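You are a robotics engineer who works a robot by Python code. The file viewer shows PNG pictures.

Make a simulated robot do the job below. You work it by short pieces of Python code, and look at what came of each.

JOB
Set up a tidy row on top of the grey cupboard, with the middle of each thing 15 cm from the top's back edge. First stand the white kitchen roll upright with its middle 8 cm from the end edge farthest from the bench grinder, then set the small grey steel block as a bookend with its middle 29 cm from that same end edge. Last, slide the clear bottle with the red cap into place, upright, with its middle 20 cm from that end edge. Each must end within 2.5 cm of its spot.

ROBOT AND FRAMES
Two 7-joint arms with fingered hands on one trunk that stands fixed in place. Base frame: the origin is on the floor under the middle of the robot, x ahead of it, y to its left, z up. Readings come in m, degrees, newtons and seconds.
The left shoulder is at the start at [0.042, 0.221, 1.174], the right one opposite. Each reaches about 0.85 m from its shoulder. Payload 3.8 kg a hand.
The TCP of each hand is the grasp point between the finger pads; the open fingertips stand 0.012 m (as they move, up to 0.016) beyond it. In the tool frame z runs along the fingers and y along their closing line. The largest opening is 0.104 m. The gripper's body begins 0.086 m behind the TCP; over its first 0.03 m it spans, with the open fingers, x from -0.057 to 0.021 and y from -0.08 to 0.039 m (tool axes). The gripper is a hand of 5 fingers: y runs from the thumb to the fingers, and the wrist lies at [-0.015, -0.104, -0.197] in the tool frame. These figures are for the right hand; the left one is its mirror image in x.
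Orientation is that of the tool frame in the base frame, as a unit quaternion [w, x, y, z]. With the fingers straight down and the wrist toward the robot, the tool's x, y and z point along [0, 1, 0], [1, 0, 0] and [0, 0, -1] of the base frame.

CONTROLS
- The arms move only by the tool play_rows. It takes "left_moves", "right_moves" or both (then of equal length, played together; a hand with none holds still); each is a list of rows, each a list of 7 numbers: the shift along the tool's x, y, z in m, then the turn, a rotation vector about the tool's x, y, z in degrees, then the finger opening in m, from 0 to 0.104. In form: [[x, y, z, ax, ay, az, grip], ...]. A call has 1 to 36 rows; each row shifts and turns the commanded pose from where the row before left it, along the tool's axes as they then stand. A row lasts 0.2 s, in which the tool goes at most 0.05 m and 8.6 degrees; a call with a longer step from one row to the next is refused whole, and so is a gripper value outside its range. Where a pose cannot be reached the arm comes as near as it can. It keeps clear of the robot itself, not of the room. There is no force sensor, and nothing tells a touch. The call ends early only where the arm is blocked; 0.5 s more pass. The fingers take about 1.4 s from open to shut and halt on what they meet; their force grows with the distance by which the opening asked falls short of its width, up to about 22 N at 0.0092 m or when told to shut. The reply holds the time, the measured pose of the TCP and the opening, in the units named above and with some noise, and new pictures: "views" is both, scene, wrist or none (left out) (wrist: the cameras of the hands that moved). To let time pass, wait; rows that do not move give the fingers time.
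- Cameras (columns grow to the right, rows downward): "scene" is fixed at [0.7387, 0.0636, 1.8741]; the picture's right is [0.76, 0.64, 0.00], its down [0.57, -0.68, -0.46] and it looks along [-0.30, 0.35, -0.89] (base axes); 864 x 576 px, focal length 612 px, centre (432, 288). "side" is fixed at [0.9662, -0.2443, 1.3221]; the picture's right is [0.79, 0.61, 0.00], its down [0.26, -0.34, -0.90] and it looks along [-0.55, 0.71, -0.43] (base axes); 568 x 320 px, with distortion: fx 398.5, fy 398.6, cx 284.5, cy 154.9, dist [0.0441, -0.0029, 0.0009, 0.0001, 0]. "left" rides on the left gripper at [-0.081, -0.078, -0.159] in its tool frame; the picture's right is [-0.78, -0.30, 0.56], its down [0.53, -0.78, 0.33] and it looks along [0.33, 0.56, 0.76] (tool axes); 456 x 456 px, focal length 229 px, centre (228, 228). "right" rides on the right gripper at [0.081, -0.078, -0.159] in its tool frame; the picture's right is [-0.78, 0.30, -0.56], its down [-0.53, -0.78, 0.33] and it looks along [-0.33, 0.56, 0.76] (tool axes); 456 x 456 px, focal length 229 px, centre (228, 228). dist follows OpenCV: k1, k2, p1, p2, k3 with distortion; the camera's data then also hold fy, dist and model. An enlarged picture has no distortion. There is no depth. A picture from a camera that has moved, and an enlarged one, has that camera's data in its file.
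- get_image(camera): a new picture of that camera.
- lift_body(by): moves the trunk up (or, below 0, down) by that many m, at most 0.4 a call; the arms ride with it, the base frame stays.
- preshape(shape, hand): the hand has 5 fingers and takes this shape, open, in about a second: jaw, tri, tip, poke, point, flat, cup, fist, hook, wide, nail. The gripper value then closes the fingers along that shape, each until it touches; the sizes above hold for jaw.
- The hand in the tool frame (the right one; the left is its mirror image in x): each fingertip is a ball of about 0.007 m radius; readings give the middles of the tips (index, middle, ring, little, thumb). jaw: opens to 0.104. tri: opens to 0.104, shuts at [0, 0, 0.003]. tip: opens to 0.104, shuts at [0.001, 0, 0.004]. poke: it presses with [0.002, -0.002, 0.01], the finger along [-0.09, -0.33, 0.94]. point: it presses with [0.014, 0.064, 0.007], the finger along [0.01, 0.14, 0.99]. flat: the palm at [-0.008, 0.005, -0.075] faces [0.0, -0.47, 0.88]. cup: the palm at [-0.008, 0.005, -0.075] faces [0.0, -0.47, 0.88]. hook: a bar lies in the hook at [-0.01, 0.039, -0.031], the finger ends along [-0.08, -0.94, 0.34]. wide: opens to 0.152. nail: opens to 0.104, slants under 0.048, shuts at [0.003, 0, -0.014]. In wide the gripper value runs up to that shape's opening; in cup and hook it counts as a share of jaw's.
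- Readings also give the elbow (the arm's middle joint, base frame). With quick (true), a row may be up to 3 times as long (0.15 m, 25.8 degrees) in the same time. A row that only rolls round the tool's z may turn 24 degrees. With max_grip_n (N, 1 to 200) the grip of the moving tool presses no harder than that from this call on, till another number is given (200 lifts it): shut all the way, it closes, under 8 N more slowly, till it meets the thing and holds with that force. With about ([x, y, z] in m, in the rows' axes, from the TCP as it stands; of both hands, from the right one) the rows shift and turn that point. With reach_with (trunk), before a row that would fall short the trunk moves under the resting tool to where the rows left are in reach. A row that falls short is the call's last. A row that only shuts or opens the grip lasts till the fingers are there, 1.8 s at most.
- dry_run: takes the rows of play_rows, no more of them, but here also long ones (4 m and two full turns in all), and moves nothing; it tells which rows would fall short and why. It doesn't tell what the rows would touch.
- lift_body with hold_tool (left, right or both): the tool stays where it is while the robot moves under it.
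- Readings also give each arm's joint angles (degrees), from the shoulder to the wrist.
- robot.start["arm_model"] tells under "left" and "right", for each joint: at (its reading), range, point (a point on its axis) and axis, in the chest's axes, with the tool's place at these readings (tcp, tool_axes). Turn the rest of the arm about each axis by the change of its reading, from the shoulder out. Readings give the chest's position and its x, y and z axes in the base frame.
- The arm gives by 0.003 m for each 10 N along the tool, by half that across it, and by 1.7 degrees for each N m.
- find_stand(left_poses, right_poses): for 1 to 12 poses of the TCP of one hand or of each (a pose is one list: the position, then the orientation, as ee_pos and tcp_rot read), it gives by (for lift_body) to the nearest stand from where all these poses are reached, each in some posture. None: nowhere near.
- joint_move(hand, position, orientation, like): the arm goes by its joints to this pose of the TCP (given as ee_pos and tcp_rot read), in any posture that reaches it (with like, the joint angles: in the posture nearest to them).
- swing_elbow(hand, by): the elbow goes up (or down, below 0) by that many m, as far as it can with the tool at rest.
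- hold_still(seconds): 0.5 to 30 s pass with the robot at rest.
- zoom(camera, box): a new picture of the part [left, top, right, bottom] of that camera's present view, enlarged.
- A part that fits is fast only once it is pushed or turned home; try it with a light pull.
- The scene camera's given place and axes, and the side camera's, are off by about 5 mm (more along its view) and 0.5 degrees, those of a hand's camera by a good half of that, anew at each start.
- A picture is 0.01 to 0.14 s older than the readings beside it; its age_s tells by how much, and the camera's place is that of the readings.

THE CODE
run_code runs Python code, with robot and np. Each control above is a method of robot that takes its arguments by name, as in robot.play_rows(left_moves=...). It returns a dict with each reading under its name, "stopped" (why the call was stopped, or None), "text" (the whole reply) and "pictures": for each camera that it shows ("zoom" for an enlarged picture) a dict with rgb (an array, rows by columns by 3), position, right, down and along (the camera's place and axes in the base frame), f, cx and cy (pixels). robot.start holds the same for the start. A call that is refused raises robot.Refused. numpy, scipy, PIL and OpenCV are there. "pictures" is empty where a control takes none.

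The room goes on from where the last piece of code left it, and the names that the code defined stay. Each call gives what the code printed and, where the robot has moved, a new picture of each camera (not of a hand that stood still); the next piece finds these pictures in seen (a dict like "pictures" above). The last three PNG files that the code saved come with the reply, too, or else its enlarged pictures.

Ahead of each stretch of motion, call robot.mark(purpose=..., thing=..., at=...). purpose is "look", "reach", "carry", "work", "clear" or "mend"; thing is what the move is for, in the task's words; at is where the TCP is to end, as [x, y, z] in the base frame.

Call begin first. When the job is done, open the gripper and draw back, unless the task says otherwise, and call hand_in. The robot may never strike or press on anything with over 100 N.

Request:
begin()

```text
The code runs in /workdir/runs/start0.
time: 0.0
left_ee_pos: [0.3631, 0.4851, 1.1086]
left_tcp_rot: [0.001, 0.707, 0.707, 0.0]
left_opening: 0.1038
left_shape: jaw
left_fingertips: [[-0.0064, 0.0578, 0.0036], [0.0112, 0.0589, 0.0047], [0.0283, 0.0594, 0.0], [0.0431, 0.0567, -0.0186], [0.0002, -0.0589, 0.0022]]
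left_joint angles: [-1.5, 61.9, 54.5, 116.6, 74.9, -103.7, 3.1]
left_elbow: [0.0422, 0.4913, 1.0559]
right_ee_pos: [0.5351, 0.0134, 1.1474]
right_tcp_rot: [0.0, 0.708, 0.706, 0.0]
right_opening: 0.1036
right_shape: jaw
right_fingertips: [[0.0063, 0.0583, 0.0031], [-0.0116, 0.0592, 0.004], [-0.0282, 0.059, 0.0002], [-0.0431, 0.0567, -0.0192], [0.0005, -0.059, 0.0016]]
right_joint angles: [106.6, 19.5, -73.6, 91.2, -115.2, 96.7, -113.5]
right_elbow: [0.322, -0.292, 1.2322]
trunk travel left (down, up): [-0.25, 0.206]
chest position: [0.0029, 0.001, 1.1772]
chest axes: [[0.9936, -0.0002, -0.113], [0.0002, 1.0, -0.0001], [0.113, 0.0001, 0.9936]]
at 0 s; pictures: scene, right, left, side
```

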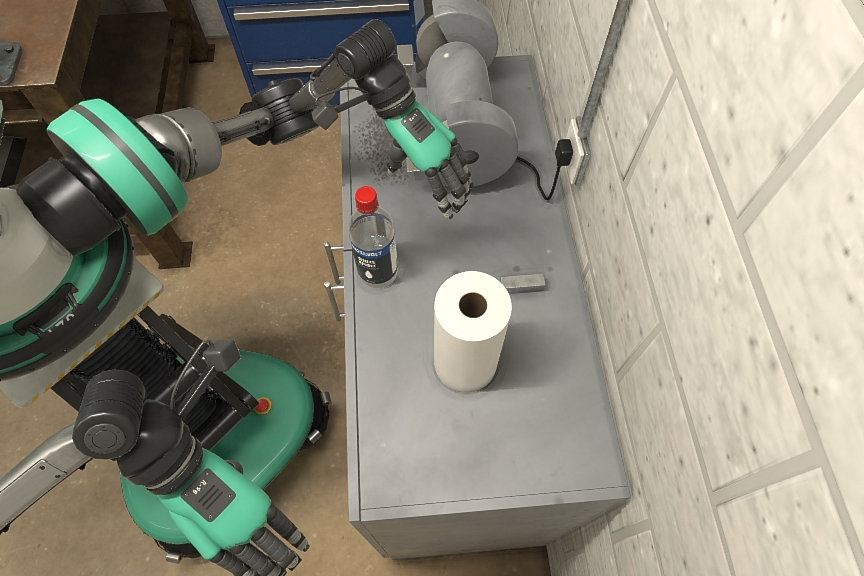

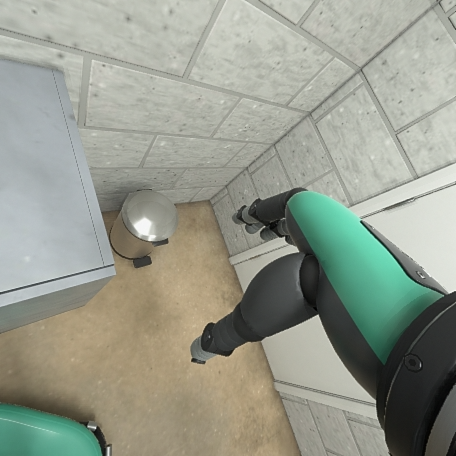

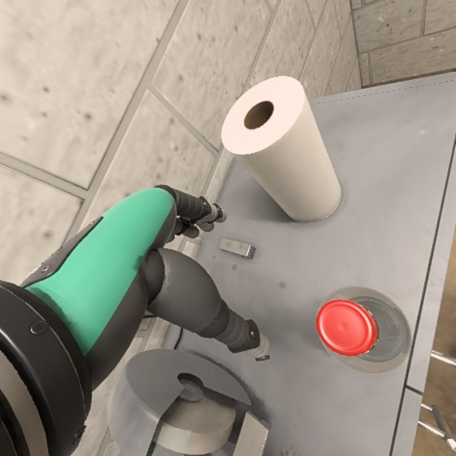

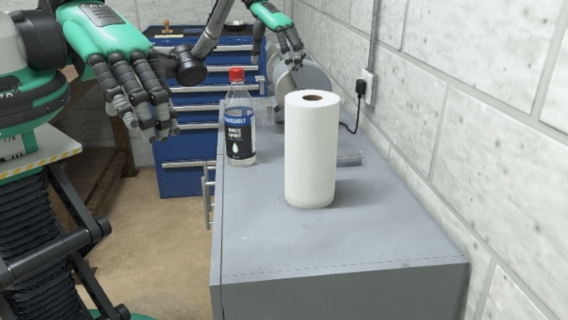

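```python
import numpy as np, cv2
from PIL import Image
S=robot.start
print(S.keys())
for k,v in S['pictures'].items():
    print(k,{a:(b if a!='rgb' else b.shape) for a,b in v.items()})
print(S['arm_model'])
z1=robot.zoom(camera='scene',box=[330,160,570,400])
z2=robot.zoom(camera='scene',box=[330,360,650,576])
z3=robot.zoom(camera='side',box=[190,50,400,230])
for z in (z1,z2,z3):
    print({a:(b if a!='rgb' else b.shape) for a,b in z['pictures']['zoom'].items()})
```

```text
dict_keys(['stopped', 'text', 'time', 'left_ee_pos', 'left_tcp_rot', 'left_opening', 'left_shape', 'left_fingertips', 'left_joint angles', 'left_elbow', 'right_ee_pos', 'right_tcp_rot', 'right_opening', 'right_shape', 'right_fingertips', 'right_joint angles', 'right_elbow', 'trunk travel left (down, up)', 'chest position', 'chest axes', 'pictures', 'arm_model'])
scene {'position': array([0.7387, 0.0636, 1.8741]), 'right': array([0.7643, 0.6448, 0.    ]), 'down': array([ 0.5718, -0.6777, -0.4623]), 'along': array([-0.2981,  0.3534, -0.8867]), 'f': 612.2, 'cx': 432.0, 'cy': 288.0, 'age_s': 0.016, 'rgb': (576, 864, 3)}
right {'position': array([0.4545, 0.0942, 1.3082]), 'right': array([ 0.2953, -0.7765,  0.5567]), 'down': array([-0.7769, -0.5343, -0.333 ]), 'along': array([ 0.5559, -0.3342, -0.7611]), 'f': 228.6, 'cx': 228.0, 'cy': 228.0, 'age_s': 0.035, 'rgb': (456, 456, 3)}
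left {'position': array([0.2855, 0.4045, 1.2674]), 'right': array([-0.2954, -0.7753, -0.5582]), 'down': array([-0.7763,  0.5355, -0.3328]), 'along': array([ 0.5569,  0.335 , -0.7601]), 'f': 228.6, 'cx': 228.0, 'cy': 228.0, 'age_s': 0.031, 'rgb': (456, 456, 3)}
side {'position': array([ 0.9662, -0.2443,  1.3221]), 'right': array([0.7923, 0.6102, 0.    ]), 'down': array([ 0.2632, -0.3418, -0.9022]), 'along': array([-0.5505,  0.7148, -0.4314]), 'f': 398.5, 'cx': 284.5, 'cy': 154.9, 'fy': 398.6, 'dist': array([ 0.0441, -0.0029,  0.0009,  0.0001,  0.    ]), 'model': 'radial', 'age_s': 0.041, 'rgb': (320, 568, 3)}
{'left': {'at': [-1.47, 61.92, 54.53, 116.64, 74.92, -103.74, 3.1], 'range': [[-66.0, 170.0], [-23.0, 147.0], [-147.0, 147.0], [2.0, 144.0], [-164.0, 164.0], [-115.0, 115.0], [-172.0, 172.0]], 'point': [[0.0397, 0.1519, 0.0003], [0.0397, 0.221, 0.0003], [0.0387, 0.2983, -0.041], [0.0539, 0.4899, -0.1163], [0.1182, 0.5128, -0.0313], [0.2387, 0.501, 0.156], [0.2766, 0.5009, 0.1161]], 'axis': [[0.0, -1.0, -0.0001], [0.9997, 0.0, -0.0255], [0.012, -0.8823, 0.4705], [0.8012, -0.2731, -0.5325], [-0.5402, 0.053, -0.8399], [-0.0403, -0.9985, -0.0371], [-0.6882, 0.0008, 0.7255]], 'slides': [False, False, False, False, False, False, False], 'tcp': [0.3647, 0.4858, -0.0281], 'tool_axes': [[0.0011, 1.0, -0.0001], [0.9936, -0.0011, 0.113], [0.113, -0.0002, -0.9936]]}, 'right': {'at': [106.62, 19.46, -73.6, 91.15, -115.21, 96.67, -113.49], 'range': [[-66.0, 170.0], [-23.0, 147.0], [-147.0, 147.0], [2.0, 144.0], [-164.0, 164.0], [-115.0, 115.0], [-172.0, 172.0]], 'point': [[0.0397, -0.1522, 0.0002], [0.0397, -0.2212, 0.0002], [0.1189, -0.2504, 0.0239], [0.3102, -0.2918, 0.0897], [0.3588, -0.2055, 0.1354], [0.405, -0.0023, 0.2149], [0.4428, -0.0023, 0.175]], 'axis': [[0.0, -1.0, -0.0001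], [0.2863, 0.0001, -0.9581], [0.9034, -0.3332, 0.2699], [-0.3648, -0.2663, 0.8922], [0.2071, 0.911, 0.3566], [-0.6659, 0.3983, -0.6308], [0.6878, 0.0002, -0.7259]], 'slides': [False, False, False, False, False, False, False], 'tcp': [0.5309, 0.0127, 0.0306], 'tool_axes': [[-0.0003, 1.0, 0.0], [0.9937, 0.0003, 0.1124], [0.1124, 0.0001, -0.9937]]}}
{'position': array([0.7387, 0.0636, 1.8741]), 'right': array([0.7643, 0.6448, 0.    ]), 'down': array([ 0.5718, -0.6777, -0.4623]), 'along': array([-0.2981,  0.3534, -0.8867]), 'f': 1469.3, 'cx': 388.8, 'cy': 307.2, 'age_s': 0.016, 'rgb': (576, 864, 3)}
{'position': array([0.7387, 0.0636, 1.8741]), 'right': array([0.7643, 0.6448, 0.    ]), 'down': array([ 0.5718, -0.6777, -0.4623]), 'along': array([-0.2981,  0.3534, -0.8867]), 'f': 1632.5, 'cx': 277.3, 'cy': -192.0, 'age_s': 0.016, 'rgb': (576, 864, 3)}
{'position': array([ 0.9662, -0.2443,  1.3221]), 'right': array([0.7923, 0.6102, 0.    ]), 'down': array([ 0.2632, -0.3418, -0.9022]), 'along': array([-0.5505,  0.7148, -0.4314]), 'f': 708.2, 'cx': 265.4, 'cy': 185.9, 'age_s': 0.041, 'rgb': (319, 568, 3)}
at 0 s; pictures: 002_zoom.png, 003_zoom.png, 004_zoom.png
```

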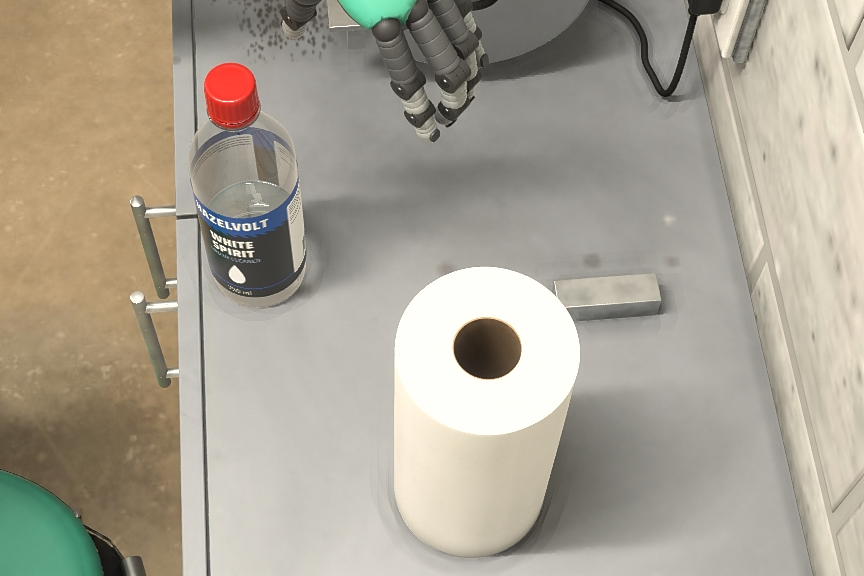

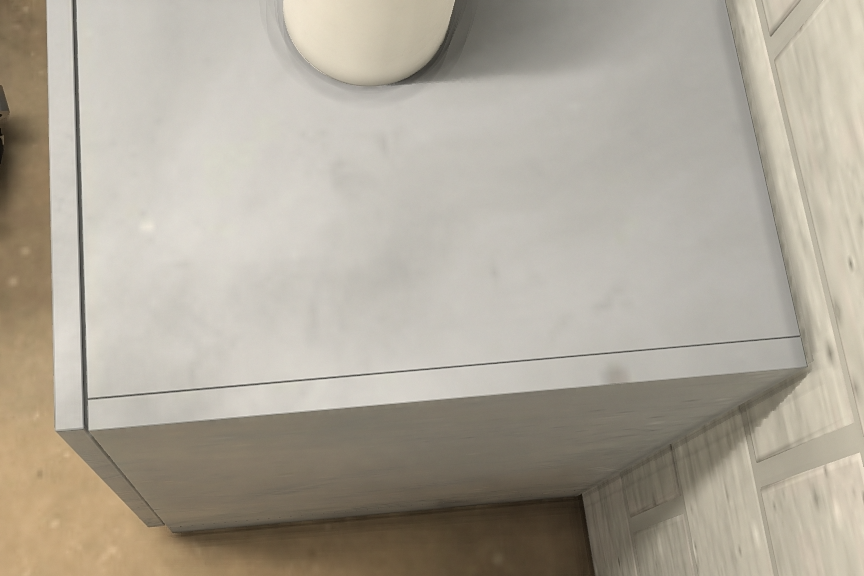

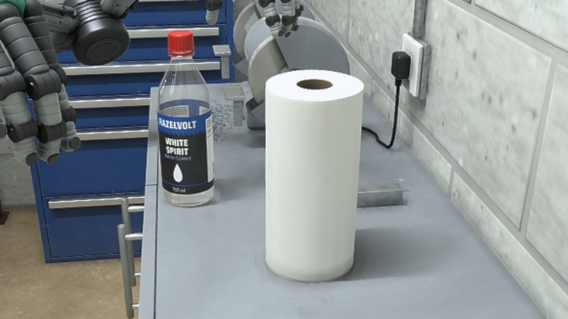

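```python
def ray(c,u,v):
    x=(u-c['cx'])/c['f']; y=(v-c['cy'])/c.get('fy',c['f'])
    if 'dist' in c and c['dist'] is not None:
        K=np.array([[c['f'],0,c['cx']],[0,c['fy'],c['cy']],[0,0,1.]])
        x,y=cv2.undistortPoints(np.array([[[u,v]]],float),K,np.array(c['dist']))[0,0]
    d=np.array(c['along'])+x*np.array(c['right'])+y*np.array(c['down'])
    return np.array(c['position']),d/np.linalg.norm(d)
def onz(c,u,v,z):
    p,d=ray(c,u,v); return p+d*(z-p[2])/d[2]
def tri(*obs):
    A=np.zeros((3,3));b=np.zeros(3);R=[]
    for c,u,v in obs:
        p,d=ray(c,u,v);M=np.eye(3)-np.outer(d,d);A+=M;b+=M@p;R.append((p,M))
    X=np.linalg.solve(A,b)
    return X,[round(float(np.linalg.norm(M@(X-p))),4) for p,M in R]
def proj(c,X):
    d=np.array(X)-c['position'];z=d@c['along'];x=d@c['right']/z;y=d@c['down']/z
    if 'dist' in c:
        r2=x*x+y*y;k=c['dist'];s=1+k[0]*r2+k[1]*r2*r2
        x,y=x*s+2*k[2]*x*y+k[3]*(r2+2*x*x),y*s+k[2]*(r2+2*y*y)+2*k[3]*x*y
    return np.array([c['cx']+c['f']*x,c['cy']+c.get('fy',c['f'])*y])
np.set_printoptions(precision=4,suppress=True)
P0=S['pictures']
Z1,Z2,Z3=[z['pictures']['zoom'] for z in (z1,z2,z3)]
za=robot.zoom(camera='side',box=[190,220,340,320])['pictures']['zoom']
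zb=robot.zoom(camera='side',box=[380,220,530,320])['pictures']['zoom']
zc=robot.zoom(camera='left',box=[190,190,310,310])['pictures']['zoom']
```

```text
at 0 s; pictures: 005_zoom.png, 006_zoom.png, 007_zoom.png
```

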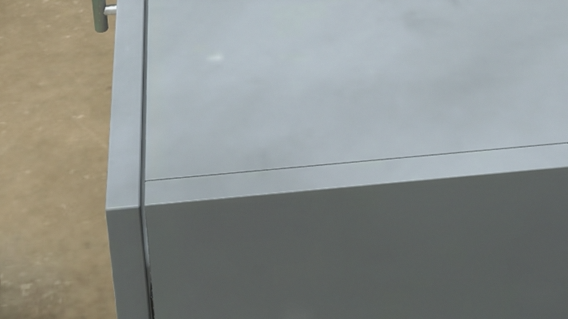

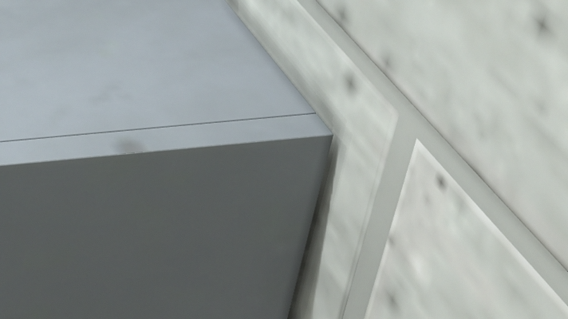

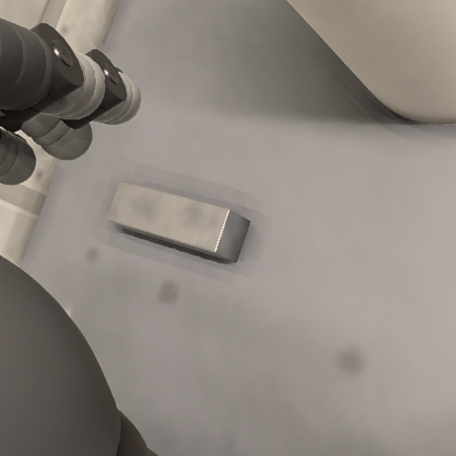

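```python
A,e=tri((Z2,88,430),(za,145,206));print('front corner carcass',A,e)
A2,e=tri((Z2,55.5,430),(za,106,209));print('front corner door',A2,e)
B,e=tri((Z2,807,366),(zb,333,134));print('back corner',B,e)
print('right cam', tri((Z2,55.5,430),(za,106,209),(P0['right'],115,274)))
print('roll top',tri((Z1,487.5,348),(Z3,315,84),(P0['left'],259,114.5)))
print('cap top',tri((Z1,231,80),(Z3,180,33),(P0['left'],345,327)))
print('spot',tri((Z1,591,260),(zc,168,291)),tri((Z1,672,261),(zc,92,255)),tri((Z1,447,268),(zc,350,360)))
print('block corners')
print(tri((Z1,554,281),(zc,215,251)),tri((Z1,656,273),(zc,108,219)),tri((Z1,661,300),(zc,120,182)))
```

```text
front corner carcass [0.5786 0.0857 0.8505] [0.0035, 0.0035]
front corner door [0.5635 0.0732 0.8491] [0.0033, 0.0033]
back corner [0.8828 0.388  0.8526] [0.0021, 0.0021]
right cam (array([0.5621, 0.0724, 0.8477]), [0.0019, 0.0047, 0.0029])
roll top (array([0.5379, 0.3966, 1.0813]), [0.0027, 0.0041, 0.0025])
cap top (array([0.2961, 0.432 , 1.0986]), [0.0029, 0.004, 0.0034])
spot (array([0.4921, 0.6047, 0.8565]), [0.0003, 0.0003]) (array([0.5414, 0.6467, 0.8542]), [0.0003, 0.0003]) (array([0.4095, 0.5247, 0.8574]), [0.0005, 0.0005])
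block corners
(array([0.4867, 0.5599, 0.8784]), [0.0001, 0.0001]) (array([0.5424, 0.6166, 0.8766]), [0.0008, 0.0008]) (array([0.5591, 0.6002, 0.877 ]), [0.0002, 0.0002])
at 0 s; pictures: none, as the robot has not moved
```

```python
sc=P0['scene'];sd=P0['side']
for zt in (0.85,0.855):
    a=onz(Z2,88,430,zt);b=onz(Z2,807,366,zt);bb=onz(Z2,724,0,zt);bf=onz(sc,533,55,zt);af=onz(Z1,193,50,zt)
    print(zt,a,b,bb,bf,af)
    ang=lambda p,q:np.degrees(np.arctan2(*(q-p)[[1,0]]))
    print(ang(a,b),ang(b,bb),ang(b,bf),ang(a,af),np.linalg.norm(b-a),np.linalg.norm(bf-b))
    a=onz(za,145,206,zt);b=onz(zb,333,134,zt);bb=onz(zb,232,10,zt);af=onz(za,146,0,zt)
    print(a,b,ang(a,b),ang(b,bb),ang(a,af),np.linalg.norm(b-a))
zd=robot.zoom(camera='scene',box=[480,250,570,310])['pictures']['zoom']
ze=robot.zoom(camera='scene',box=[300,175,480,295])['pictures']['zoom']
zf=robot.zoom(camera='side',box=[180,55,390,175])['pictures']['zoom']
```

```text
0.85 [0.576  0.0833 0.85  ] [0.8812 0.388  0.85  ] [0.7151 0.5534 0.85  ] [0.1773 1.0977 0.85  ] [0.1032 0.5543 0.85  ]
44.96146147893237 135.1212161136963 134.76490778627232 135.10797770756136 0.4312991332843688 0.9995433724499009
[0.581  0.0882 0.85  ] [0.8843 0.3927 0.85  ] 45.11784364743752 135.0830328696512 135.4444073515848 0.42973620722990347
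0.855 [0.5768 0.0832 0.855 ] [0.8805 0.3865 0.855 ] [0.7152 0.5511 0.855 ] [0.18   1.0927 0.855 ] [0.1063 0.5519 0.855 ]
44.961461478932364 135.12121611369633 134.76490778627232 135.10797770756136 0.4291933861244999 0.9946632661494912
[0.5851 0.0847 0.855 ] [0.8851 0.3859 0.855 ] 45.11784364743751 135.08303286965125 135.4444073515848 0.4251848811630755
at 0 s; pictures: 008_zoom.png, 009_zoom.png, 010_zoom.png
```

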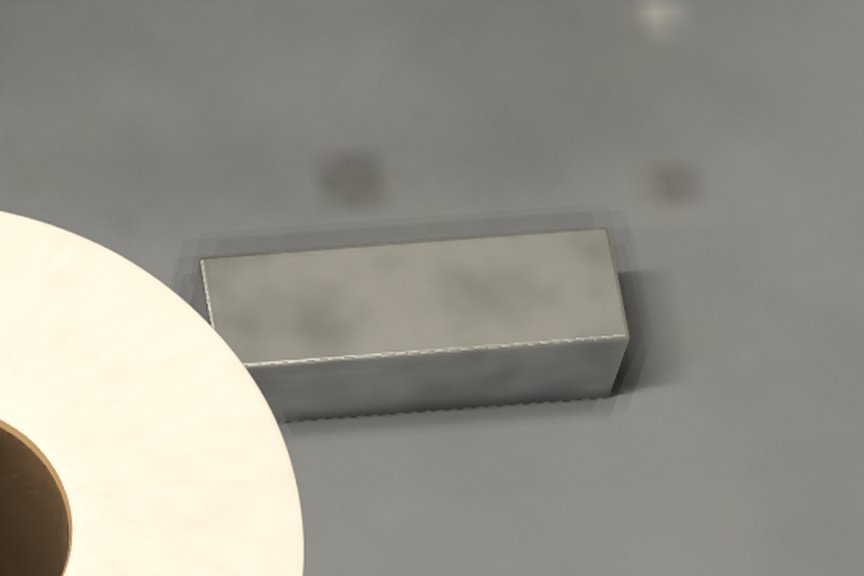

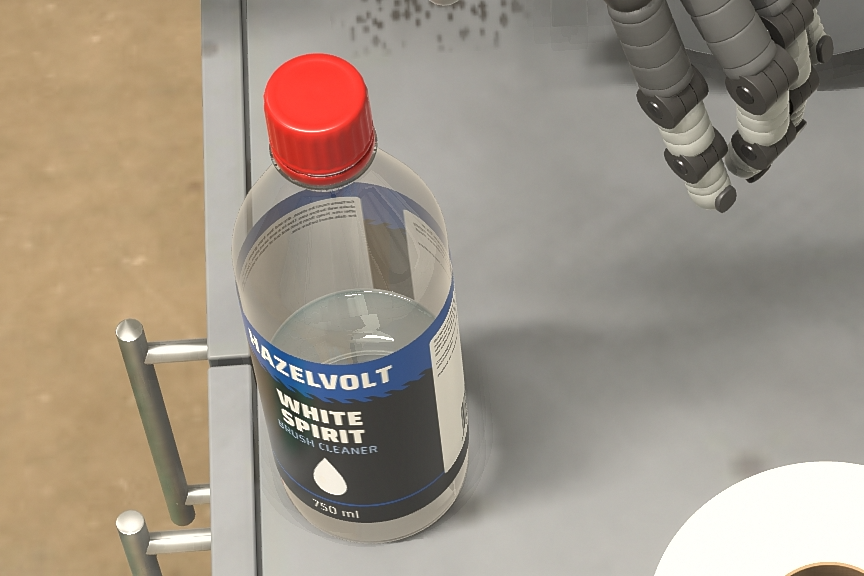

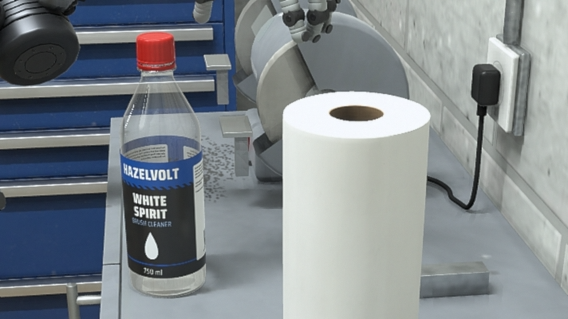

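```python
ZT=0.851
B0=np.array([0.882,0.388]);U=np.array([-1,1])/2**.5;W=np.array([-1,-1])/2**.5
def uw(p): d=np.array(p)[:2]-B0; return np.array([d@U,d@W])
def xy(u,w,z=None):
    p=B0+u*U+w*W
    return p if z is None else np.r_[p,z]
def fitc(P):
    P=np.array(P)[:,:2];A=np.c_[2*P,np.ones(len(P))];s=np.linalg.lstsq(A,(P**2).sum(1),rcond=None)[0]
    return s[:2],np.sqrt(s[2]+s[:2]@s[:2])
c,r=fitc([onz(Z1,*p,1.081) for p in [(395,352),(580,349),(487,266.5),(487,435)]]);print('roll',c,r,uw(c))
print('roll base',[onz(Z1,*p,ZT) for p in [(468,556)]],onz(Z3,310,281,ZT))
bl=[onz(zd,*p,0.876) for p in [(201,259),(607,229),(627,335)]];print(bl,[uw(p) for p in bl],onz(zd,611,396,ZT))
print('cap',onz(ze,316,92,1.0986),uw(onz(ze,316,92,1.0986)))
print('bottle dia', (205-121)/zf['f']*((np.array([0.296,0.432,0.95])-zf['position'])@zf['along']))
for v in (36,70,115,155,270,292):
    p,d=ray(zf,160,v);t=((np.array([0.296,0.432])-p[:2])@d[:2])/(d[:2]@d[:2]);print(v,p+t*d)
robot.zoom(camera='side',box=[40,0,220,160])
robot.zoom(camera='scene',box=[300,10,540,230])
robot.zoom(camera='right',box=[160,160,400,400])
```

```text
roll [0.5352 0.3966] 0.05584265585277328 [0.2513 0.2391]
roll base [array([0.569 , 0.3535, 0.851 ])] [0.5695 0.3588 0.851 ]
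[array([0.4861, 0.5615, 0.876 ]), array([0.5422, 0.6176, 0.876 ]), array([0.5586, 0.601 , 0.876 ])] [array([0.4027, 0.1573]), array([0.4026, 0.0779]), array([0.3793, 0.078 ])] [0.5596 0.6014 0.851 ]
cap [0.2935 0.432  1.0986] [0.4473 0.385 ]
bottle dia 0.08014564385832706
36 [0.3021 0.438  1.0975]
70 [0.301  0.4369 1.0666]
115 [0.2995 0.4355 1.0243]
155 [0.2981 0.4341 0.9853]
270 [0.2939 0.4299 0.8656]
292 [0.2931 0.4291 0.8413]
at 0 s; pictures: 011_zoom.png, 012_zoom.png, 013_zoom.png
```

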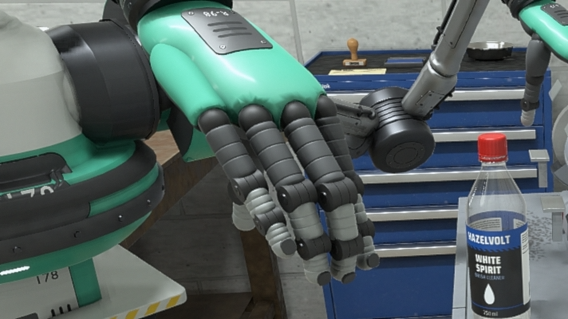

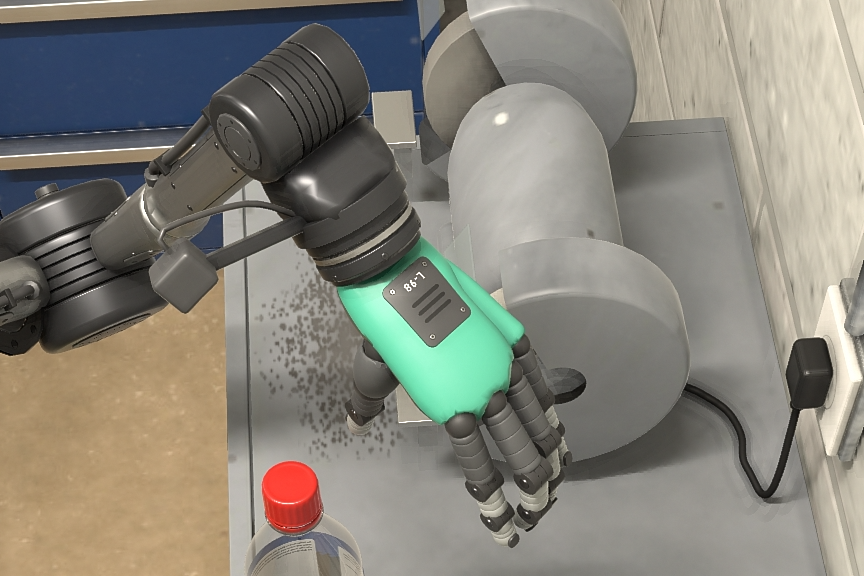

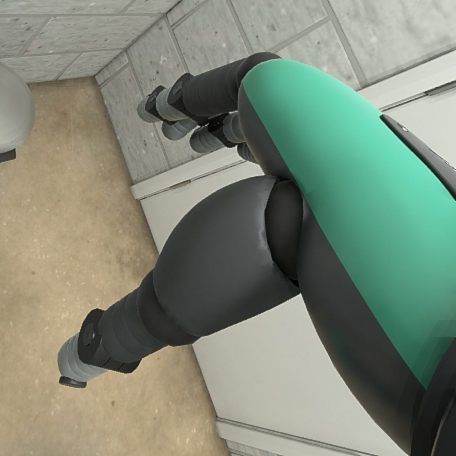

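```python
from scipy.spatial.transform import Rotation as Rot, Slerp
def q2R(q): return Rot.from_quat([q[1],q[2],q[3],q[0]]).as_matrix()
def R2q(R):
    q=Rot.from_matrix(R).as_quat(); return [float(q[3]),float(q[0]),float(q[1]),float(q[2])]
zr=robot.zoom(camera='right',box=[160,160,400,400])['pictures']['zoom']
Rr=q2R(S['right_tcp_rot']);pr=np.array(S['right_ee_pos'])
def toolplane(c,u,v,x=0):
    p,d=ray(c,u,v);p=Rr.T@(p-pr);d=Rr.T@d;return p+d*(x-p[0])/d[0]
for n,p in dict(thumbtip=(70,362),in1=(62,345),in2=(92,310),in3=(130,290),in4=(155,265),in5=(175,215),in6=(215,188),in7=(270,176),out1=(135,370),out2=(195,343),out3=(296,290)).items(): print(n,toolplane(zr,*p))
for n,p in dict(tip=(148,105),f1=(185,118),f2=(235,110),palm=(250,150)).items(): print(n,toolplane(zr,*p,x=0.008))
# grinder
L=P0['left']
X,e=tri((sc,466,157),(L,190,384));print('nut',X,e,uw(X))
X,e=tri((sc,405,171),(zf,223,138));print('rest',X,e,uw(X))
X,e=tri((sc,564,147),(zf,486,75));print('plug',X,e,uw(X))
for p in [(486,183)]: print(uw(onz(sc,*p,0.88)))
print(robot.dry_run.__doc__)
```

```text
thumbtip [ 0.     -0.0651 -0.0018]
in1 [ 0.     -0.0597  0.0095]
in2 [ 0.     -0.0465 -0.0049]
in3 [ 0.     -0.0399 -0.0272]
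in4 [ 0.     -0.0319 -0.0381]
in5 [ 0.     -0.0135 -0.0419]
in6 [ 0.     -0.0072 -0.0604]
in7 [ 0.     -0.0093 -0.0834]
out1 [ 0.     -0.0644 -0.0428]
out2 [ 0.    -0.056 -0.066]
out3 [ 0.     -0.0435 -0.0956]
tip [ 0.008   0.0514 -0.0058]
f1 [ 0.008   0.0258 -0.0427]
f2 [ 0.008   0.0159 -0.0718]
palm [ 0.008  -0.0047 -0.0821]
nut [0.31   0.6696 0.9811] [0.0003, 0.0003] [0.6036 0.2054]
rest [0.2295 0.5959 0.9447] [0.0053, 0.0053] [0.6084 0.3144]
plug [0.4489 0.7829 1.0112] [0.0038, 0.0038] [0.5855 0.027 ]
[0.6165 0.1585]
None
at 0 s; pictures: 014_zoom.png
```

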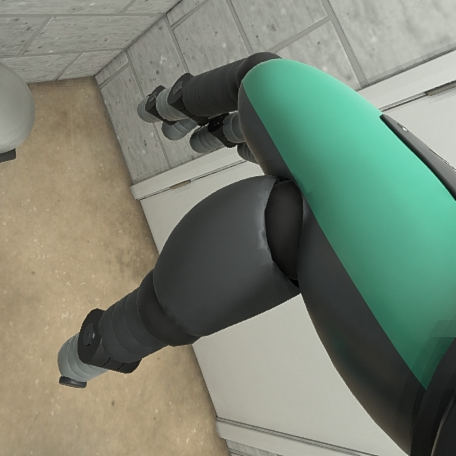

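```python
from scipy.interpolate import CubicSpline, PchipInterpolator
from scipy.spatial.transform import RotationSpline
from scipy.optimize import least_squares
def Rside(head,pitch):
    # left hand, index up; pitch 90 = fingers straight down with y along head+90
    h,p=np.radians([head,pitch])
    z=np.array([np.cos(h)*np.cos(p),np.sin(h)*np.cos(p),-np.sin(p)]);y=np.array([-np.sin(h),np.cos(h),0])
    return np.c_[np.cross(y,z),y,z]
def Rdown(yhead,tilt=0):
    R=Rside(yhead-90,90)
    return R@Rot.from_rotvec([np.radians(tilt),0,0]).as_matrix()
def rows_from(poses,p0,R0):
    out=[];p,R=np.array(p0),R0
    for p1,R1,g in poses:
        out.append([*map(float,R.T@(p1-p)),*map(float,np.degrees(Rot.from_matrix(R.T@R1).as_rotvec())),float(g)]);p,R=np.array(p1),R1
    return out
M=S['arm_model']['left']
def fk(q,st=S,full=False):
    C=np.array(st['chest axes']).T;c=np.array(st['chest position'])
    R=np.eye(3);t=np.zeros(3);pts=[]
    for i in range(7):
        a=np.array(M['axis'][i]);a/=np.linalg.norm(a);pt=np.array(M['point'][i])
        pts.append(c+C@(R@pt+t))
        Ri=Rot.from_rotvec(a*np.radians(q[i]-M['at'][i])).as_matrix()
        t=R@(pt-Ri@pt)+t;R=R@Ri
    p=c+C@(R@np.array(M['tcp'])+t);Rt=C@R@np.array(M['tool_axes']).T
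    return (p,Rt,pts) if full else (p,Rt)
print(fk(S['left_joint angles'],full=True))
lo,hi=np.array(M['range']).T
def ik(p,R,q0,st=S,w=2e-4):
    def f(q):
        a,b=fk(q,st);return np.r_[a-p,0.2*Rot.from_matrix(R.T@b).as_rotvec(),w*(q-q0)*0.1]
    r=least_squares(f,np.clip(q0,lo+1e-3,hi-1e-3),bounds=(lo,hi));return r.x,np.linalg.norm(r.fun[:6])
p0=np.array(S['left_ee_pos']);R0=q2R(S['left_tcp_rot'])
ROLL=np.array([0.5365,0.3968]);ROLLT=xy(0.08,0.15)
key=[(np.array([0.43,0.39,1.13]),Rside(0,25),0.104),(np.r_[ROLL,1.01],Rside(5,12),0.104),(np.r_[ROLLT,1.01],Rside(-10,12),0.104)]
d=robot.dry_run(left_moves=rows_from(key,p0,R0));print(d)
q=np.array(S['left_joint angles'])
for p,R,g in key:
    q,e=ik(p,R,q);print(q.round(0),round(e,4),fk(q,full=True)[2][3],fk(q,full=True)[2][5])
```

```text
(array([0.3623, 0.4869, 1.1076]), array([[ 0.0008,  1.    , -0.0005],
       [ 1.    , -0.0008, -0.001 ],
       [-0.001 , -0.0005, -1.    ]]), [array([0.0424, 0.1529, 1.173 ]), array([0.0424, 0.222 , 1.173 ]), array([0.0368, 0.2993, 1.132 ]), array([0.0433, 0.4908, 1.0554]), array([0.1169, 0.5138, 1.1325]), array([0.258 , 0.5022, 1.3048]), array([0.2912, 0.5021, 1.2609])])
{'stopped': None, 'text': 'left hand would fall short: row 1, 2 (row 1: joint 4 at its end (1 is at the shoulder); short by 0.045 m and 41.0 degrees; another posture of the arm reaches the last pose; with reach_with the robot looks for a place from which the rows are in reach)\nleft fingertips at the last pose, as now bent (base frame): [[0.732, 0.395, 1.015], [0.73, 0.397, 0.998], [0.723, 0.399, 0.982], [0.701, 0.4, 0.972], [0.71, 0.281, 1.009]]', 'left hand would fall short': 'row 1, 2 (row 1: joint 4 at its end (1 is at the shoulder); short by 0.045 m and 41.0 degrees; another posture of the arm reaches the last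 pose; with reach_with the robot looks for a place from which the rows are in reach)', 'left fingertips at the last pose, as now bent (base frame)': [[0.732, 0.395, 1.015], [0.73, 0.397, 0.998], [0.723, 0.399, 0.982], [0.701, 0.4, 0.972], [0.71, 0.281, 1.009]], 'pictures': {}}
[  17.   44.   12.  144.    2. -108.  115.] 0.0311 [0.11   0.4285 0.9757] [0.2789 0.2882 1.2211]
[  4.  39.  -7. 125. -32. -75. 149.] 0.0 [0.0616 0.4042 0.9438] [0.3503 0.2758 1.0364]
[ 36.  27. -19.  88. -27. -52. 141.] 0.0 [0.1979 0.3476 0.9582] [0.5082 0.2698 1.0364]
at 0 s; pictures: scene, side
```

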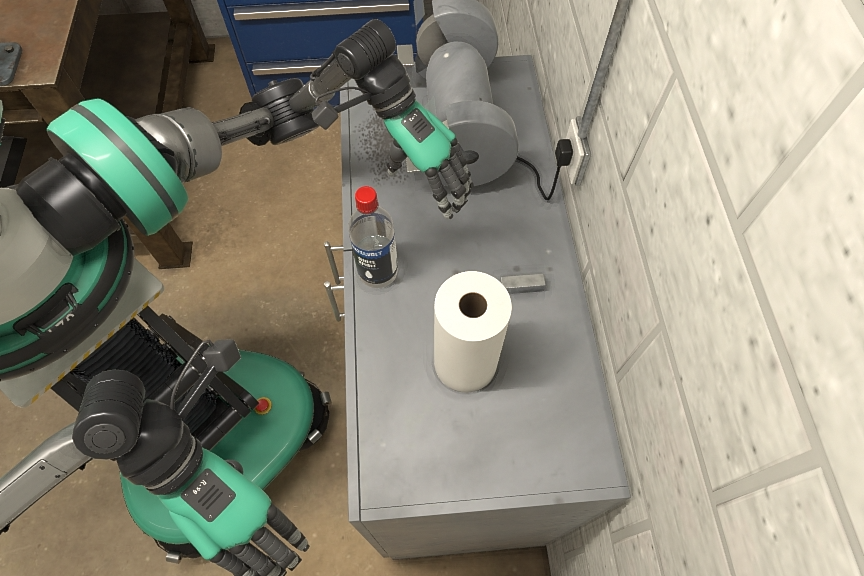

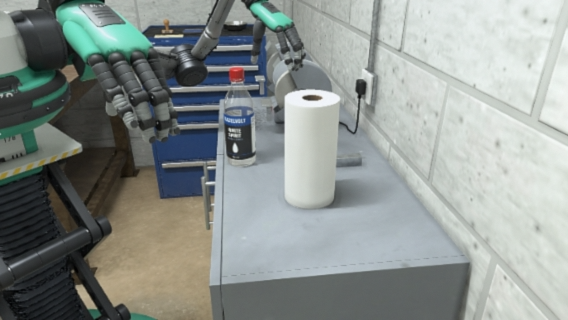

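```python
BOT=np.array([0.295,0.432]);BLK=np.array([0.5228,0.5810]);BLKT=xy(0.29,0.15);BOTT=xy(0.20,0.15)
def dcyl(P,c,r,z0,z1):
    P=np.atleast_2d(P);a=np.linalg.norm(P[:,:2]-c,axis=1)-r;b=np.maximum(z0-P[:,2],P[:,2]-z1)
    return np.where((a>0)&(b>0),np.hypot(a,b),np.maximum(a,b))
def dbottle(P,c): return np.minimum(dcyl(P,c,0.04,ZT,1.04),dcyl(P,c,0.018,ZT,1.1))
def armpts(q,st=S):
    p,R,J=fk(q,st,True);t=np.linspace(0,1,12)[:,None]
    return np.r_[J[1]+t*(J[3]-J[1]),J[3]+t*(J[4]-J[3]),J[4]+t*(J[5]-J[4]),J[5]+t*(J[6]-J[5])]
def ikz(p,R,ez,q0,st=S):
    def f(q):
        a,b,J=fk(q,st,True);return np.r_[a-p,0.2*Rot.from_matrix(R.T@b).as_rotvec(),0.05*(J[3][2]-ez),1e-6*(q-q0)]
    r=least_squares(f,np.clip(q0,lo+1e-3,hi-1e-3),bounds=(lo,hi));return r.x,np.linalg.norm(r.fun[:6])
def show(n,p,R,q0,ezs,st=S,bot=BOT):
    print(n)
    for ez in ezs:
        q,e=ikz(p,R,ez,q0,st);J=fk(q,st,True)[2]
        print('  ',q.round(0),round(e,4),'elb',J[3].round(3),'wr',J[5].round(3),'axis-to-bottle',dbottle(armpts(q,st),bot).min().round(3))
q0=np.array(S['left_joint angles'])
ez=(1.05,1.12,1.2,1.28)
show('start',p0,R0,q0,ez)
show('roll',np.r_[ROLL,1.056],Rdown(0),q0,ez)
show('rollT',np.r_[ROLLT,1.056],Rdown(0),q0,ez)
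show('block y-45',np.r_[BLK,0.868],Rdown(-45),q0,ez)
show('block y45',np.r_[BLK,0.868],Rdown(45),q0,ez)
show('block y135',np.r_[BLK,0.868],Rside(45,80),np.array([60,60,50,60,50,-100,120.]),ez)
show('blockT y-45',np.r_[BLKT,0.868],Rdown(-45),q0,ez)
show('blockT y45',np.r_[BLKT,0.868],Rdown(45),q0,ez)
```

```text
start
   [   2.   61.   52.  117.   73. -105.    3.] 0.0 elb [0.051 0.488 1.05 ] wr [0.258 0.5   1.306] axis-to-bottle 0.157
   [-43.  69.  83. 117.  87. -87.   6.] 0.0 elb [-0.014  0.505  1.12 ] wr [0.258 0.5   1.306] axis-to-bottle 0.169
   [-66.  69. 101. 117.  93. -80.   6.] 0.0001 elb [-0.034  0.505  1.155] wr [0.258 0.5   1.306] axis-to-bottle 0.169
   [-66.  69. 101. 117.  93. -80.   6.] 0.0002 elb [-0.034  0.505  1.155] wr [0.259 0.5   1.306] axis-to-bottle 0.169
roll
   [-66. 100.  83. 101.  81. -66.  24.] 0.0002 elb [0.121 0.504 1.194] wr [0.432 0.412 1.253] axis-to-bottle 0.127
   [-66. 100.  83. 101.  81. -66.  24.] 0.0001 elb [0.121 0.504 1.194] wr [0.432 0.412 1.253] axis-to-bottle 0.127
   [-59. 101.  76. 101.  82. -64.  24.] 0.0 elb [0.12  0.504 1.2  ] wr [0.432 0.412 1.253] axis-to-bottle 0.13
   [-14. 113.  20. 101.  97. -49.  24.] 0.0 elb [0.112 0.486 1.28 ] wr [0.432 0.412 1.253] axis-to-bottle 0.167
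rollT
   [-66. 144.  67.  47. 103. -54.  10.] 0.0001 elb [0.286 0.372 1.238] wr [0.615 0.354 1.253] axis-to-bottle 0.145
   [-66. 144.  67.  47. 103. -54.  10.] 0.0001 elb [0.286 0.371 1.238] wr [0.615 0.354 1.253] axis-to-bottle 0.145
   [-66. 144.  67.  47. 103. -54.  10.] 0.0 elb [0.286 0.371 1.238] wr [0.615 0.354 1.253] axis-to-bottle 0.145
   [-60. 147.  51.  47. 117. -49.   8.] 0.0002 elb [0.286 0.362 1.259] wr [0.615 0.354 1.253] axis-to-bottle 0.167
block y-45
   [ 64.  42.  23.  26.  37. -93. -90.] 0.0005 elb [0.234 0.425 1.083] wr [0.459 0.665 1.065] axis-to-bottle 0.022
   [ 76.  58. -71.  25. 122. -77. -88.] 0.0 elb [0.211 0.456 1.12 ] wr [0.46  0.665 1.065] axis-to-bottle 0.063
   [  93.   58. -126.   26.  164.  -71.  -94.] 0.0005 elb [0.218 0.455 1.146] wr [0.459 0.665 1.065] axis-to-bottle 0.069
   [  94.   58. -127.   27.  164.  -71.  -94.] 0.0011 elb [0.216 0.457 1.149] wr [0.459 0.664 1.066] axis-to-bottle 0.072
block y45
   [ 24.  63. -10.  82.  37. -68.  47.] 0.0 elb [0.112 0.479 1.05 ] wr [0.438 0.518 1.065] axis-to-bottle 0.043
   [ 47.  77. -49.  82.  50. -58.  59.] 0.0 elb [0.114 0.502 1.12 ] wr [0.438 0.518 1.065] axis-to-bottle 0.069
   [ 126.   74. -146.   82.   64.  -44.   70.] 0.0 elb [0.139 0.498 1.2  ] wr [0.438 0.518 1.065] axis-to-bottle 0.077
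   [ 127.   74. -147.   82.   64.  -44.   70.] 0.0001 elb [0.139 0.497 1.202] wr [0.439 0.518 1.065] axis-to-bottle 0.078
block y135
   [  58.   40.  -26.   50.    8. -108.  121.] 0.0 elb [0.241 0.4   1.05 ] wr [0.562 0.473 1.06 ] axis-to-bottle -0.006
   [ 80.  51. -82.  50.  53. -99. 137.] 0.0 elb [0.241 0.432 1.12 ] wr [0.562 0.473 1.06 ] axis-to-bottle 0.009
   [ 108.   42. -147.   50.   98.  -81.  141.] 0.0 elb [0.269 0.407 1.196] wr [0.562 0.473 1.06 ] axis-to-bottle 0.078
   [ 108.   42. -147.   50.   98.  -81.  141.] 0.0003 elb [0.269 0.407 1.196] wr [0.562 0.472 1.06 ] axis-to-bottle 0.078
blockT y-45
   [ 53.  46. -12.  47.  74. -82. -68.] 0.0 elb [0.212 0.428 1.05 ] wr [0.508 0.571 1.065] axis-to-bottle 0.003
   [ 75.  61. -74.  47. 119. -65. -70.] 0.0 elb [0.202 0.463 1.12 ] wr [0.508 0.571 1.065] axis-to-bottle 0.056
   [ 106.   56. -138.   47.  164.  -55.  -84.] 0.0001 elb [0.224 0.453 1.182] wr [0.508 0.571 1.065] axis-to-bottle 0.076
   [ 107.   56. -138.   48.  164.  -55.  -84.] 0.0004 elb [0.223 0.453 1.183] wr [0.507 0.571 1.065] axis-to-bottle 0.076
blockT y45
   [ 42.  58. -31.  84.  32. -75.  59.] 0.0 elb [0.16  0.461 1.05 ] wr [0.486 0.424 1.065] axis-to-bottle 0.007
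   [ 70.  68. -73.  84.  46. -66.  71.] 0.0 elb [0.167 0.482 1.12 ] wr [0.486 0.424 1.065] axis-to-bottle 0.026
   [ 114.   64. -133.   84.   60.  -52.   83.] 0.0 elb [0.19  0.474 1.2  ] wr [0.486 0.424 1.065] axis-to-bottle 0.052
   [ 123.   59. -147.   84.   65.  -47.   86.] 0.0001 elb [0.202 0.463 1.225] wr [0.487 0.424 1.065] axis-to-bottle 0.065
at 0 s; pictures: none, as the robot has not moved
```

```python
import time
def rv(a,t):
    K=np.array([[0,-a[2],a[1]],[a[2],0,-a[0]],[-a[1],a[0],0]]);return np.eye(3)+np.sin(t)*K+(1-np.cos(t))*K@K
AX=[np.array(a)/np.linalg.norm(a) for a in M['axis']];PT=[np.array(a) for a in M['point']]
def fk(q,st=S,full=False):
    C=np.array(st['chest axes']).T;c=np.array(st['chest position'])
    R=np.eye(3);t=np.zeros(3);pts=[];axs=[]
    for i in range(7):
        pts.append(c+C@(R@PT[i]+t));axs.append(C@R@AX[i])
        Ri=rv(AX[i],np.radians(q[i]-M['at'][i]));t=R@(PT[i]-Ri@PT[i])+t;R=R@Ri
    p=c+C@(R@np.array(M['tcp'])+t);Rt=C@R@np.array(M['tool_axes']).T
    if full==2: return p,Rt,pts,axs
    return (p,Rt,pts) if full else (p,Rt)
def jac(q,st):
    p,R,P,A=fk(q,st,2);A=np.array(A);return p,R,P,np.r_[np.cross(A,p-np.array(P)).T,A.T]
def dls(p,R,q,st=S,n=30):
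    q=np.array(q,float)
    for _ in range(n):
        a,b,P,J=jac(q,st);e=np.r_[p-a,Rot.from_matrix(R@b.T).as_rotvec()]
        Wt=np.array([1,1,1,.2,.2,.2]);Jw=J*Wt[:,None];ew=e*Wt
        if np.linalg.norm(ew)<2e-4:break
        free=np.ones(7)
        for k in range(3):
            Jf=Jw*free;dq=np.degrees(Jf.T@np.linalg.solve(Jf@Jf.T+1e-4*np.eye(6),ew))
            bad=((q+dq<lo)&(q<=lo+1e-6))|((q+dq>hi)&(q>=hi-1e-6))
            if not bad.any():break
            free[bad]=0
        dq*=min(1,15/max(1e-9,abs(dq).max()));q=np.clip(q+dq,lo,hi)
    return q,np.linalg.norm(ew)
def armsph(q,st=S):
    p,R,J=fk(q,st,True);t=np.linspace(0,1,8)[:,None]
    P=np.r_[J[1]+t*(J[3]-J[1]),[J[3]],J[3]+t*(J[4]-J[3]),J[4]+t*(J[5]-J[4]),[J[5]],J[5]+t*(J[6]-J[5])]
    r=np.r_[np.full(8,.048),.06,np.full(8,.04),np.linspace(.036,.028,8),.05,np.full(8,.042)]
    return P,r
GR=xy(0.66,0.2)
def dgrinder(P):
    a=(P[:,:2]-B0)@U;b=(P[:,:2]-B0)@W
    d1=np.maximum(0.60-a,0);d2=np.maximum(np.hypot(b-0.2,P[:,2]-0.981)-0.115,0)
    r=np.sqrt(np.maximum(0.6-a,0)**2+np.maximum(abs(b-0.32)-0.03,0)**2+np.maximum(P[:,2]-0.95,0)**2)
    return np.minimum(np.hypot(d1,d2),r)
def clear(q,st=S,bot=BOT):
    P,r=armsph(q,st);return (dbottle(P,bot)-r).min(),(dgrinder(P)-r).min()
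def manifold(p,R,q0,st):
    q,e=dls(p,R,q0,st,80)
    if e>2e-3: return []
    out=[q]
    for sg in (1,-1):
        qq=q.copy();prev=None
        for k in range(25):
            J=jac(qq,st)[3];n=np.linalg.svd(J)[2][-1]
            n=n*sg*np.sign(n[2]) if prev is None else n*np.sign(n@prev);prev=n
            q2=qq+12*n
            if (q2<lo).any() or (q2>hi).any():break
            qq,e=dls(p,R,q2,st)
            if e>2e-3:break
            out.append(qq) if sg>0 else out.insert(0,qq)
    return out
def stand(h):
    a=np.radians(6.5*(1-h/0.2));return {'chest position':[0.0029-0.1*h,0.001,1.1772+h],'chest axes':[[np.cos(a),0,-np.sin(a)],[0,1,0],[np.sin(a),0,np.cos(a)]]}
def Rt(yh,tx,ty): return Rdown(yh)@Rot.from_rotvec(np.radians([tx,ty,0])).as_matrix()
t0=time.time()
for h in (0,0.08,0.16):
  st=stand(h)
  for yh,tx,ty,qs in [(-45,0,0,[76,58,-71,45,122,-77,-88]),(-45,0,15,[76,58,-71,45,122,-77,-88]),(-45,0,30,[76,58,-71,45,122,-77,-88]),(-45,-10,20,[76,58,-71,45,122,-77,-88]),(-45,10,20,[76,58,-71,45,122,-77,-88]),(45,0,0,[47,77,-49,82,50,-58,59]),(45,0,-15,[47,77,-49,82,50,-58,59]),(45,0,15,[47,77,-49,82,50,-58,59]),(135,0,-20,[80,51,-82,50,53,-99,137])]:
    s=f'h{h} {yh} {tx} {ty}'
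    for c in (BLK,BLKT):
        m=manifold(np.r_[c,0.868],Rt(yh,tx,ty),qs,st)
        if not m: s+=' | none';continue
        cl=[min(clear(q,st)) for q in m];i=int(np.argmax(cl));s+=f' | {cl[i]:.3f} {m[i].round(0)} e{fk(m[i],st,True)[2][3].round(2)}'
    print(s)
print(time.time()-t0)
```

```text
h0 -45 0 0 | 0.015 [  90.   58. -117.   25.  157.  -72.  -93.] e[0.22 0.46 1.14] | 0.053 [  97.   15.  118.   47.  -74.  -82. -112.] e[0.32 0.32 1.16]
h0 -45 0 15 | 0.034 [ 117.   72. -143.   59.  156.  -44.  -96.] e[0.15 0.49 1.19] | 0.076 [  92.   -1.  104.   70.  -51.  -82. -128.] e[0.33 0.25 1.15]
h0 -45 0 30 | 0.029 [ 18.  44.  23.  77.  64. -69. -84.] e[0.11 0.43 0.98] | 0.051 [  83.  -11.   95.   85.  -31.  -82. -138.] e[0.33 0.2  1.1 ]
h0 -45 -10 20 | 0.022 [ 28.  43.  26.  62.  69. -79. -90.] e[0.14 0.43 0.99] | 0.055 [ 102.   76. -121.   74.  150.  -29.  -94.] e[0.14 0.5  1.17]
h0 -45 10 20 | 0.056 [ 119.   74. -139.   68.  128.  -39.  -77.] e[0.14 0.5  1.19] | 0.092 [  92.   -8.  101.   75.  -55.  -75. -128.] e[0.33 0.21 1.14]
h0 45 0 0 | 0.068 [101.  -4. 113.  82. -69. -39. -49.] e[0.34 0.23 1.18] | 0.104 [ 89. -21.  98.  84. -67. -45. -28.] e[0.32 0.15 1.13]
h0 45 0 -15 | 0.050 [ 128.   82. -146.   83.   70.  -33.   66.] e[0.1  0.51 1.18] | 0.069 [108. -10. 123.  88. -58. -39. -53.] e[0.33 0.2  1.21]
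h0 45 0 15 | 0.097 [ 107.   -4.  123.   79. -104.  -22.  -30.] e[0.33 0.22 1.21] | 0.143 [ 79. -23.  84.  78. -82. -47. -12.] e[0.31 0.14 1.09]
h0 135 0 -20 | 0.124 [  90.   -9.  102.   63. -131.  -56.  104.] e[0.33 0.21 1.13] | 0.183 [  92.  -15.  107.   56. -140.  -64.  118.] e[0.33 0.17 1.14]
h0.08 -45 0 0 | none | 0.036 [  83.   25.  133.   25.  -83.  -72. -107.] e[0.28 0.37 1.19]
h0.08 -45 0 15 | 0.046 [  81.   66. -115.   46.  159.  -44. -105.] e[0.17 0.48 1.21] | 0.071 [  86.    6.  116.   58.  -54.  -71. -132.] e[0.32 0.28 1.2 ]
h0.08 -45 0 30 | 0.037 [  81.   76. -113.   65.  159.  -22. -115.] e[0.13 0.5  1.22] | 0.055 [  79.   -6.  107.   74.  -31.  -71. -146.] e[0.32 0.22 1.17]
h0.08 -45 -10 20 | 0.023 [  28.   42.   18.   47.   75.  -70. -101.] e[0.15 0.43 1.08] | 0.049 [  72.   68. -100.   62.  160.  -29. -108.] e[0.16 0.48 1.2 ]
h0.08 -45 10 20 | 0.083 [ 102.   63. -145.   57.  159.  -30.  -98.] e[0.18 0.48 1.25] | 0.093 [  85.   -2.  111.   65.  -55.  -64. -131.] e[0.32 0.24 1.2 ]
h0.08 45 0 0 | 0.069 [ 99.   7. 132.  72. -70. -23. -60.] e[0.32 0.28 1.26] | 0.104 [ 88. -14. 114.  74. -70. -29. -32.] e[0.32 0.18 1.21]
h0.08 45 0 -15 | 0.065 [ 106.   71. -145.   73.   67.  -17.   81.] e[0.15 0.49 1.25] | 0.069 [ 99.  -2. 133.  78. -51. -30. -63.] e[0.33 0.23 1.26]
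h0.08 45 0 15 | 0.094 [  96.    2.  131.   69. -113.  -14.  -20.] e[0.33 0.25 1.25] | 0.143 [  95.  -10.  129.   67. -135.  -19.   12.] e[0.33 0.19 1.24]
h0.08 135 0 -20 | 0.119 [  81.   -1.  111.   48. -142.  -54.  118.] e[0.32 0.25 1.18] | 0.153 [  82.   -6.  116.   39. -151.  -63.  131.] e[0.32 0.22 1.18]
h0.16 -45 0 0 | none | none
h0.16 -45 0 15 | none | 0.061 [  75.   18.  135.   35.  -67.  -57. -130.] e[0.28 0.33 1.24]
h0.16 -45 0 30 | 0.047 [  47.   63.  -80.   45.  158.  -27. -125.] e[0.15 0.47 1.23] | 0.054 [  75.    5.  125.   57.  -37.  -57. -155.] e[0.3  0.27 1.24]
h0.16 -45 -10 20 | none | 0.037 [  73.   20.  138.   38.  -54.  -62. -145.] e[0.27 0.34 1.23]
h0.16 -45 10 20 | 0.073 [  69.   54. -116.   35.  160.  -34. -106.] e[0.2  0.44 1.25] | 0.085 [  77.    8.  126.   46.  -63.  -50. -131.] e[0.3  0.29 1.25]
h0.16 45 0 0 | 0.065 [ 84.  14. 140.  56. -72. -15. -57.] e[0.3  0.31 1.28] | 0.104 [ 67. -10. 101.  58. -65. -29. -17.] e[0.29 0.2  1.21]
h0.16 45 0 -15 | 0.064 [  84.   57. -145.   56.   58.   -5.  103.] e[0.19 0.46 1.29] | 0.069 [ 88.   8. 146.  62. -46. -21. -75.] e[0.31 0.28 1.29]
h0.16 45 0 15 | 0.085 [  81.    8.  135.   51. -138.  -13.    9.] e[0.3  0.28 1.26] | 0.143 [  80.   -2.  133.   48. -159.  -19.   38.] e[0.31 0.23 1.26]
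h0.16 135 0 -20 | none | none
2.925159454345703
at 0 s; pictures: none, as the robot has not moved
```

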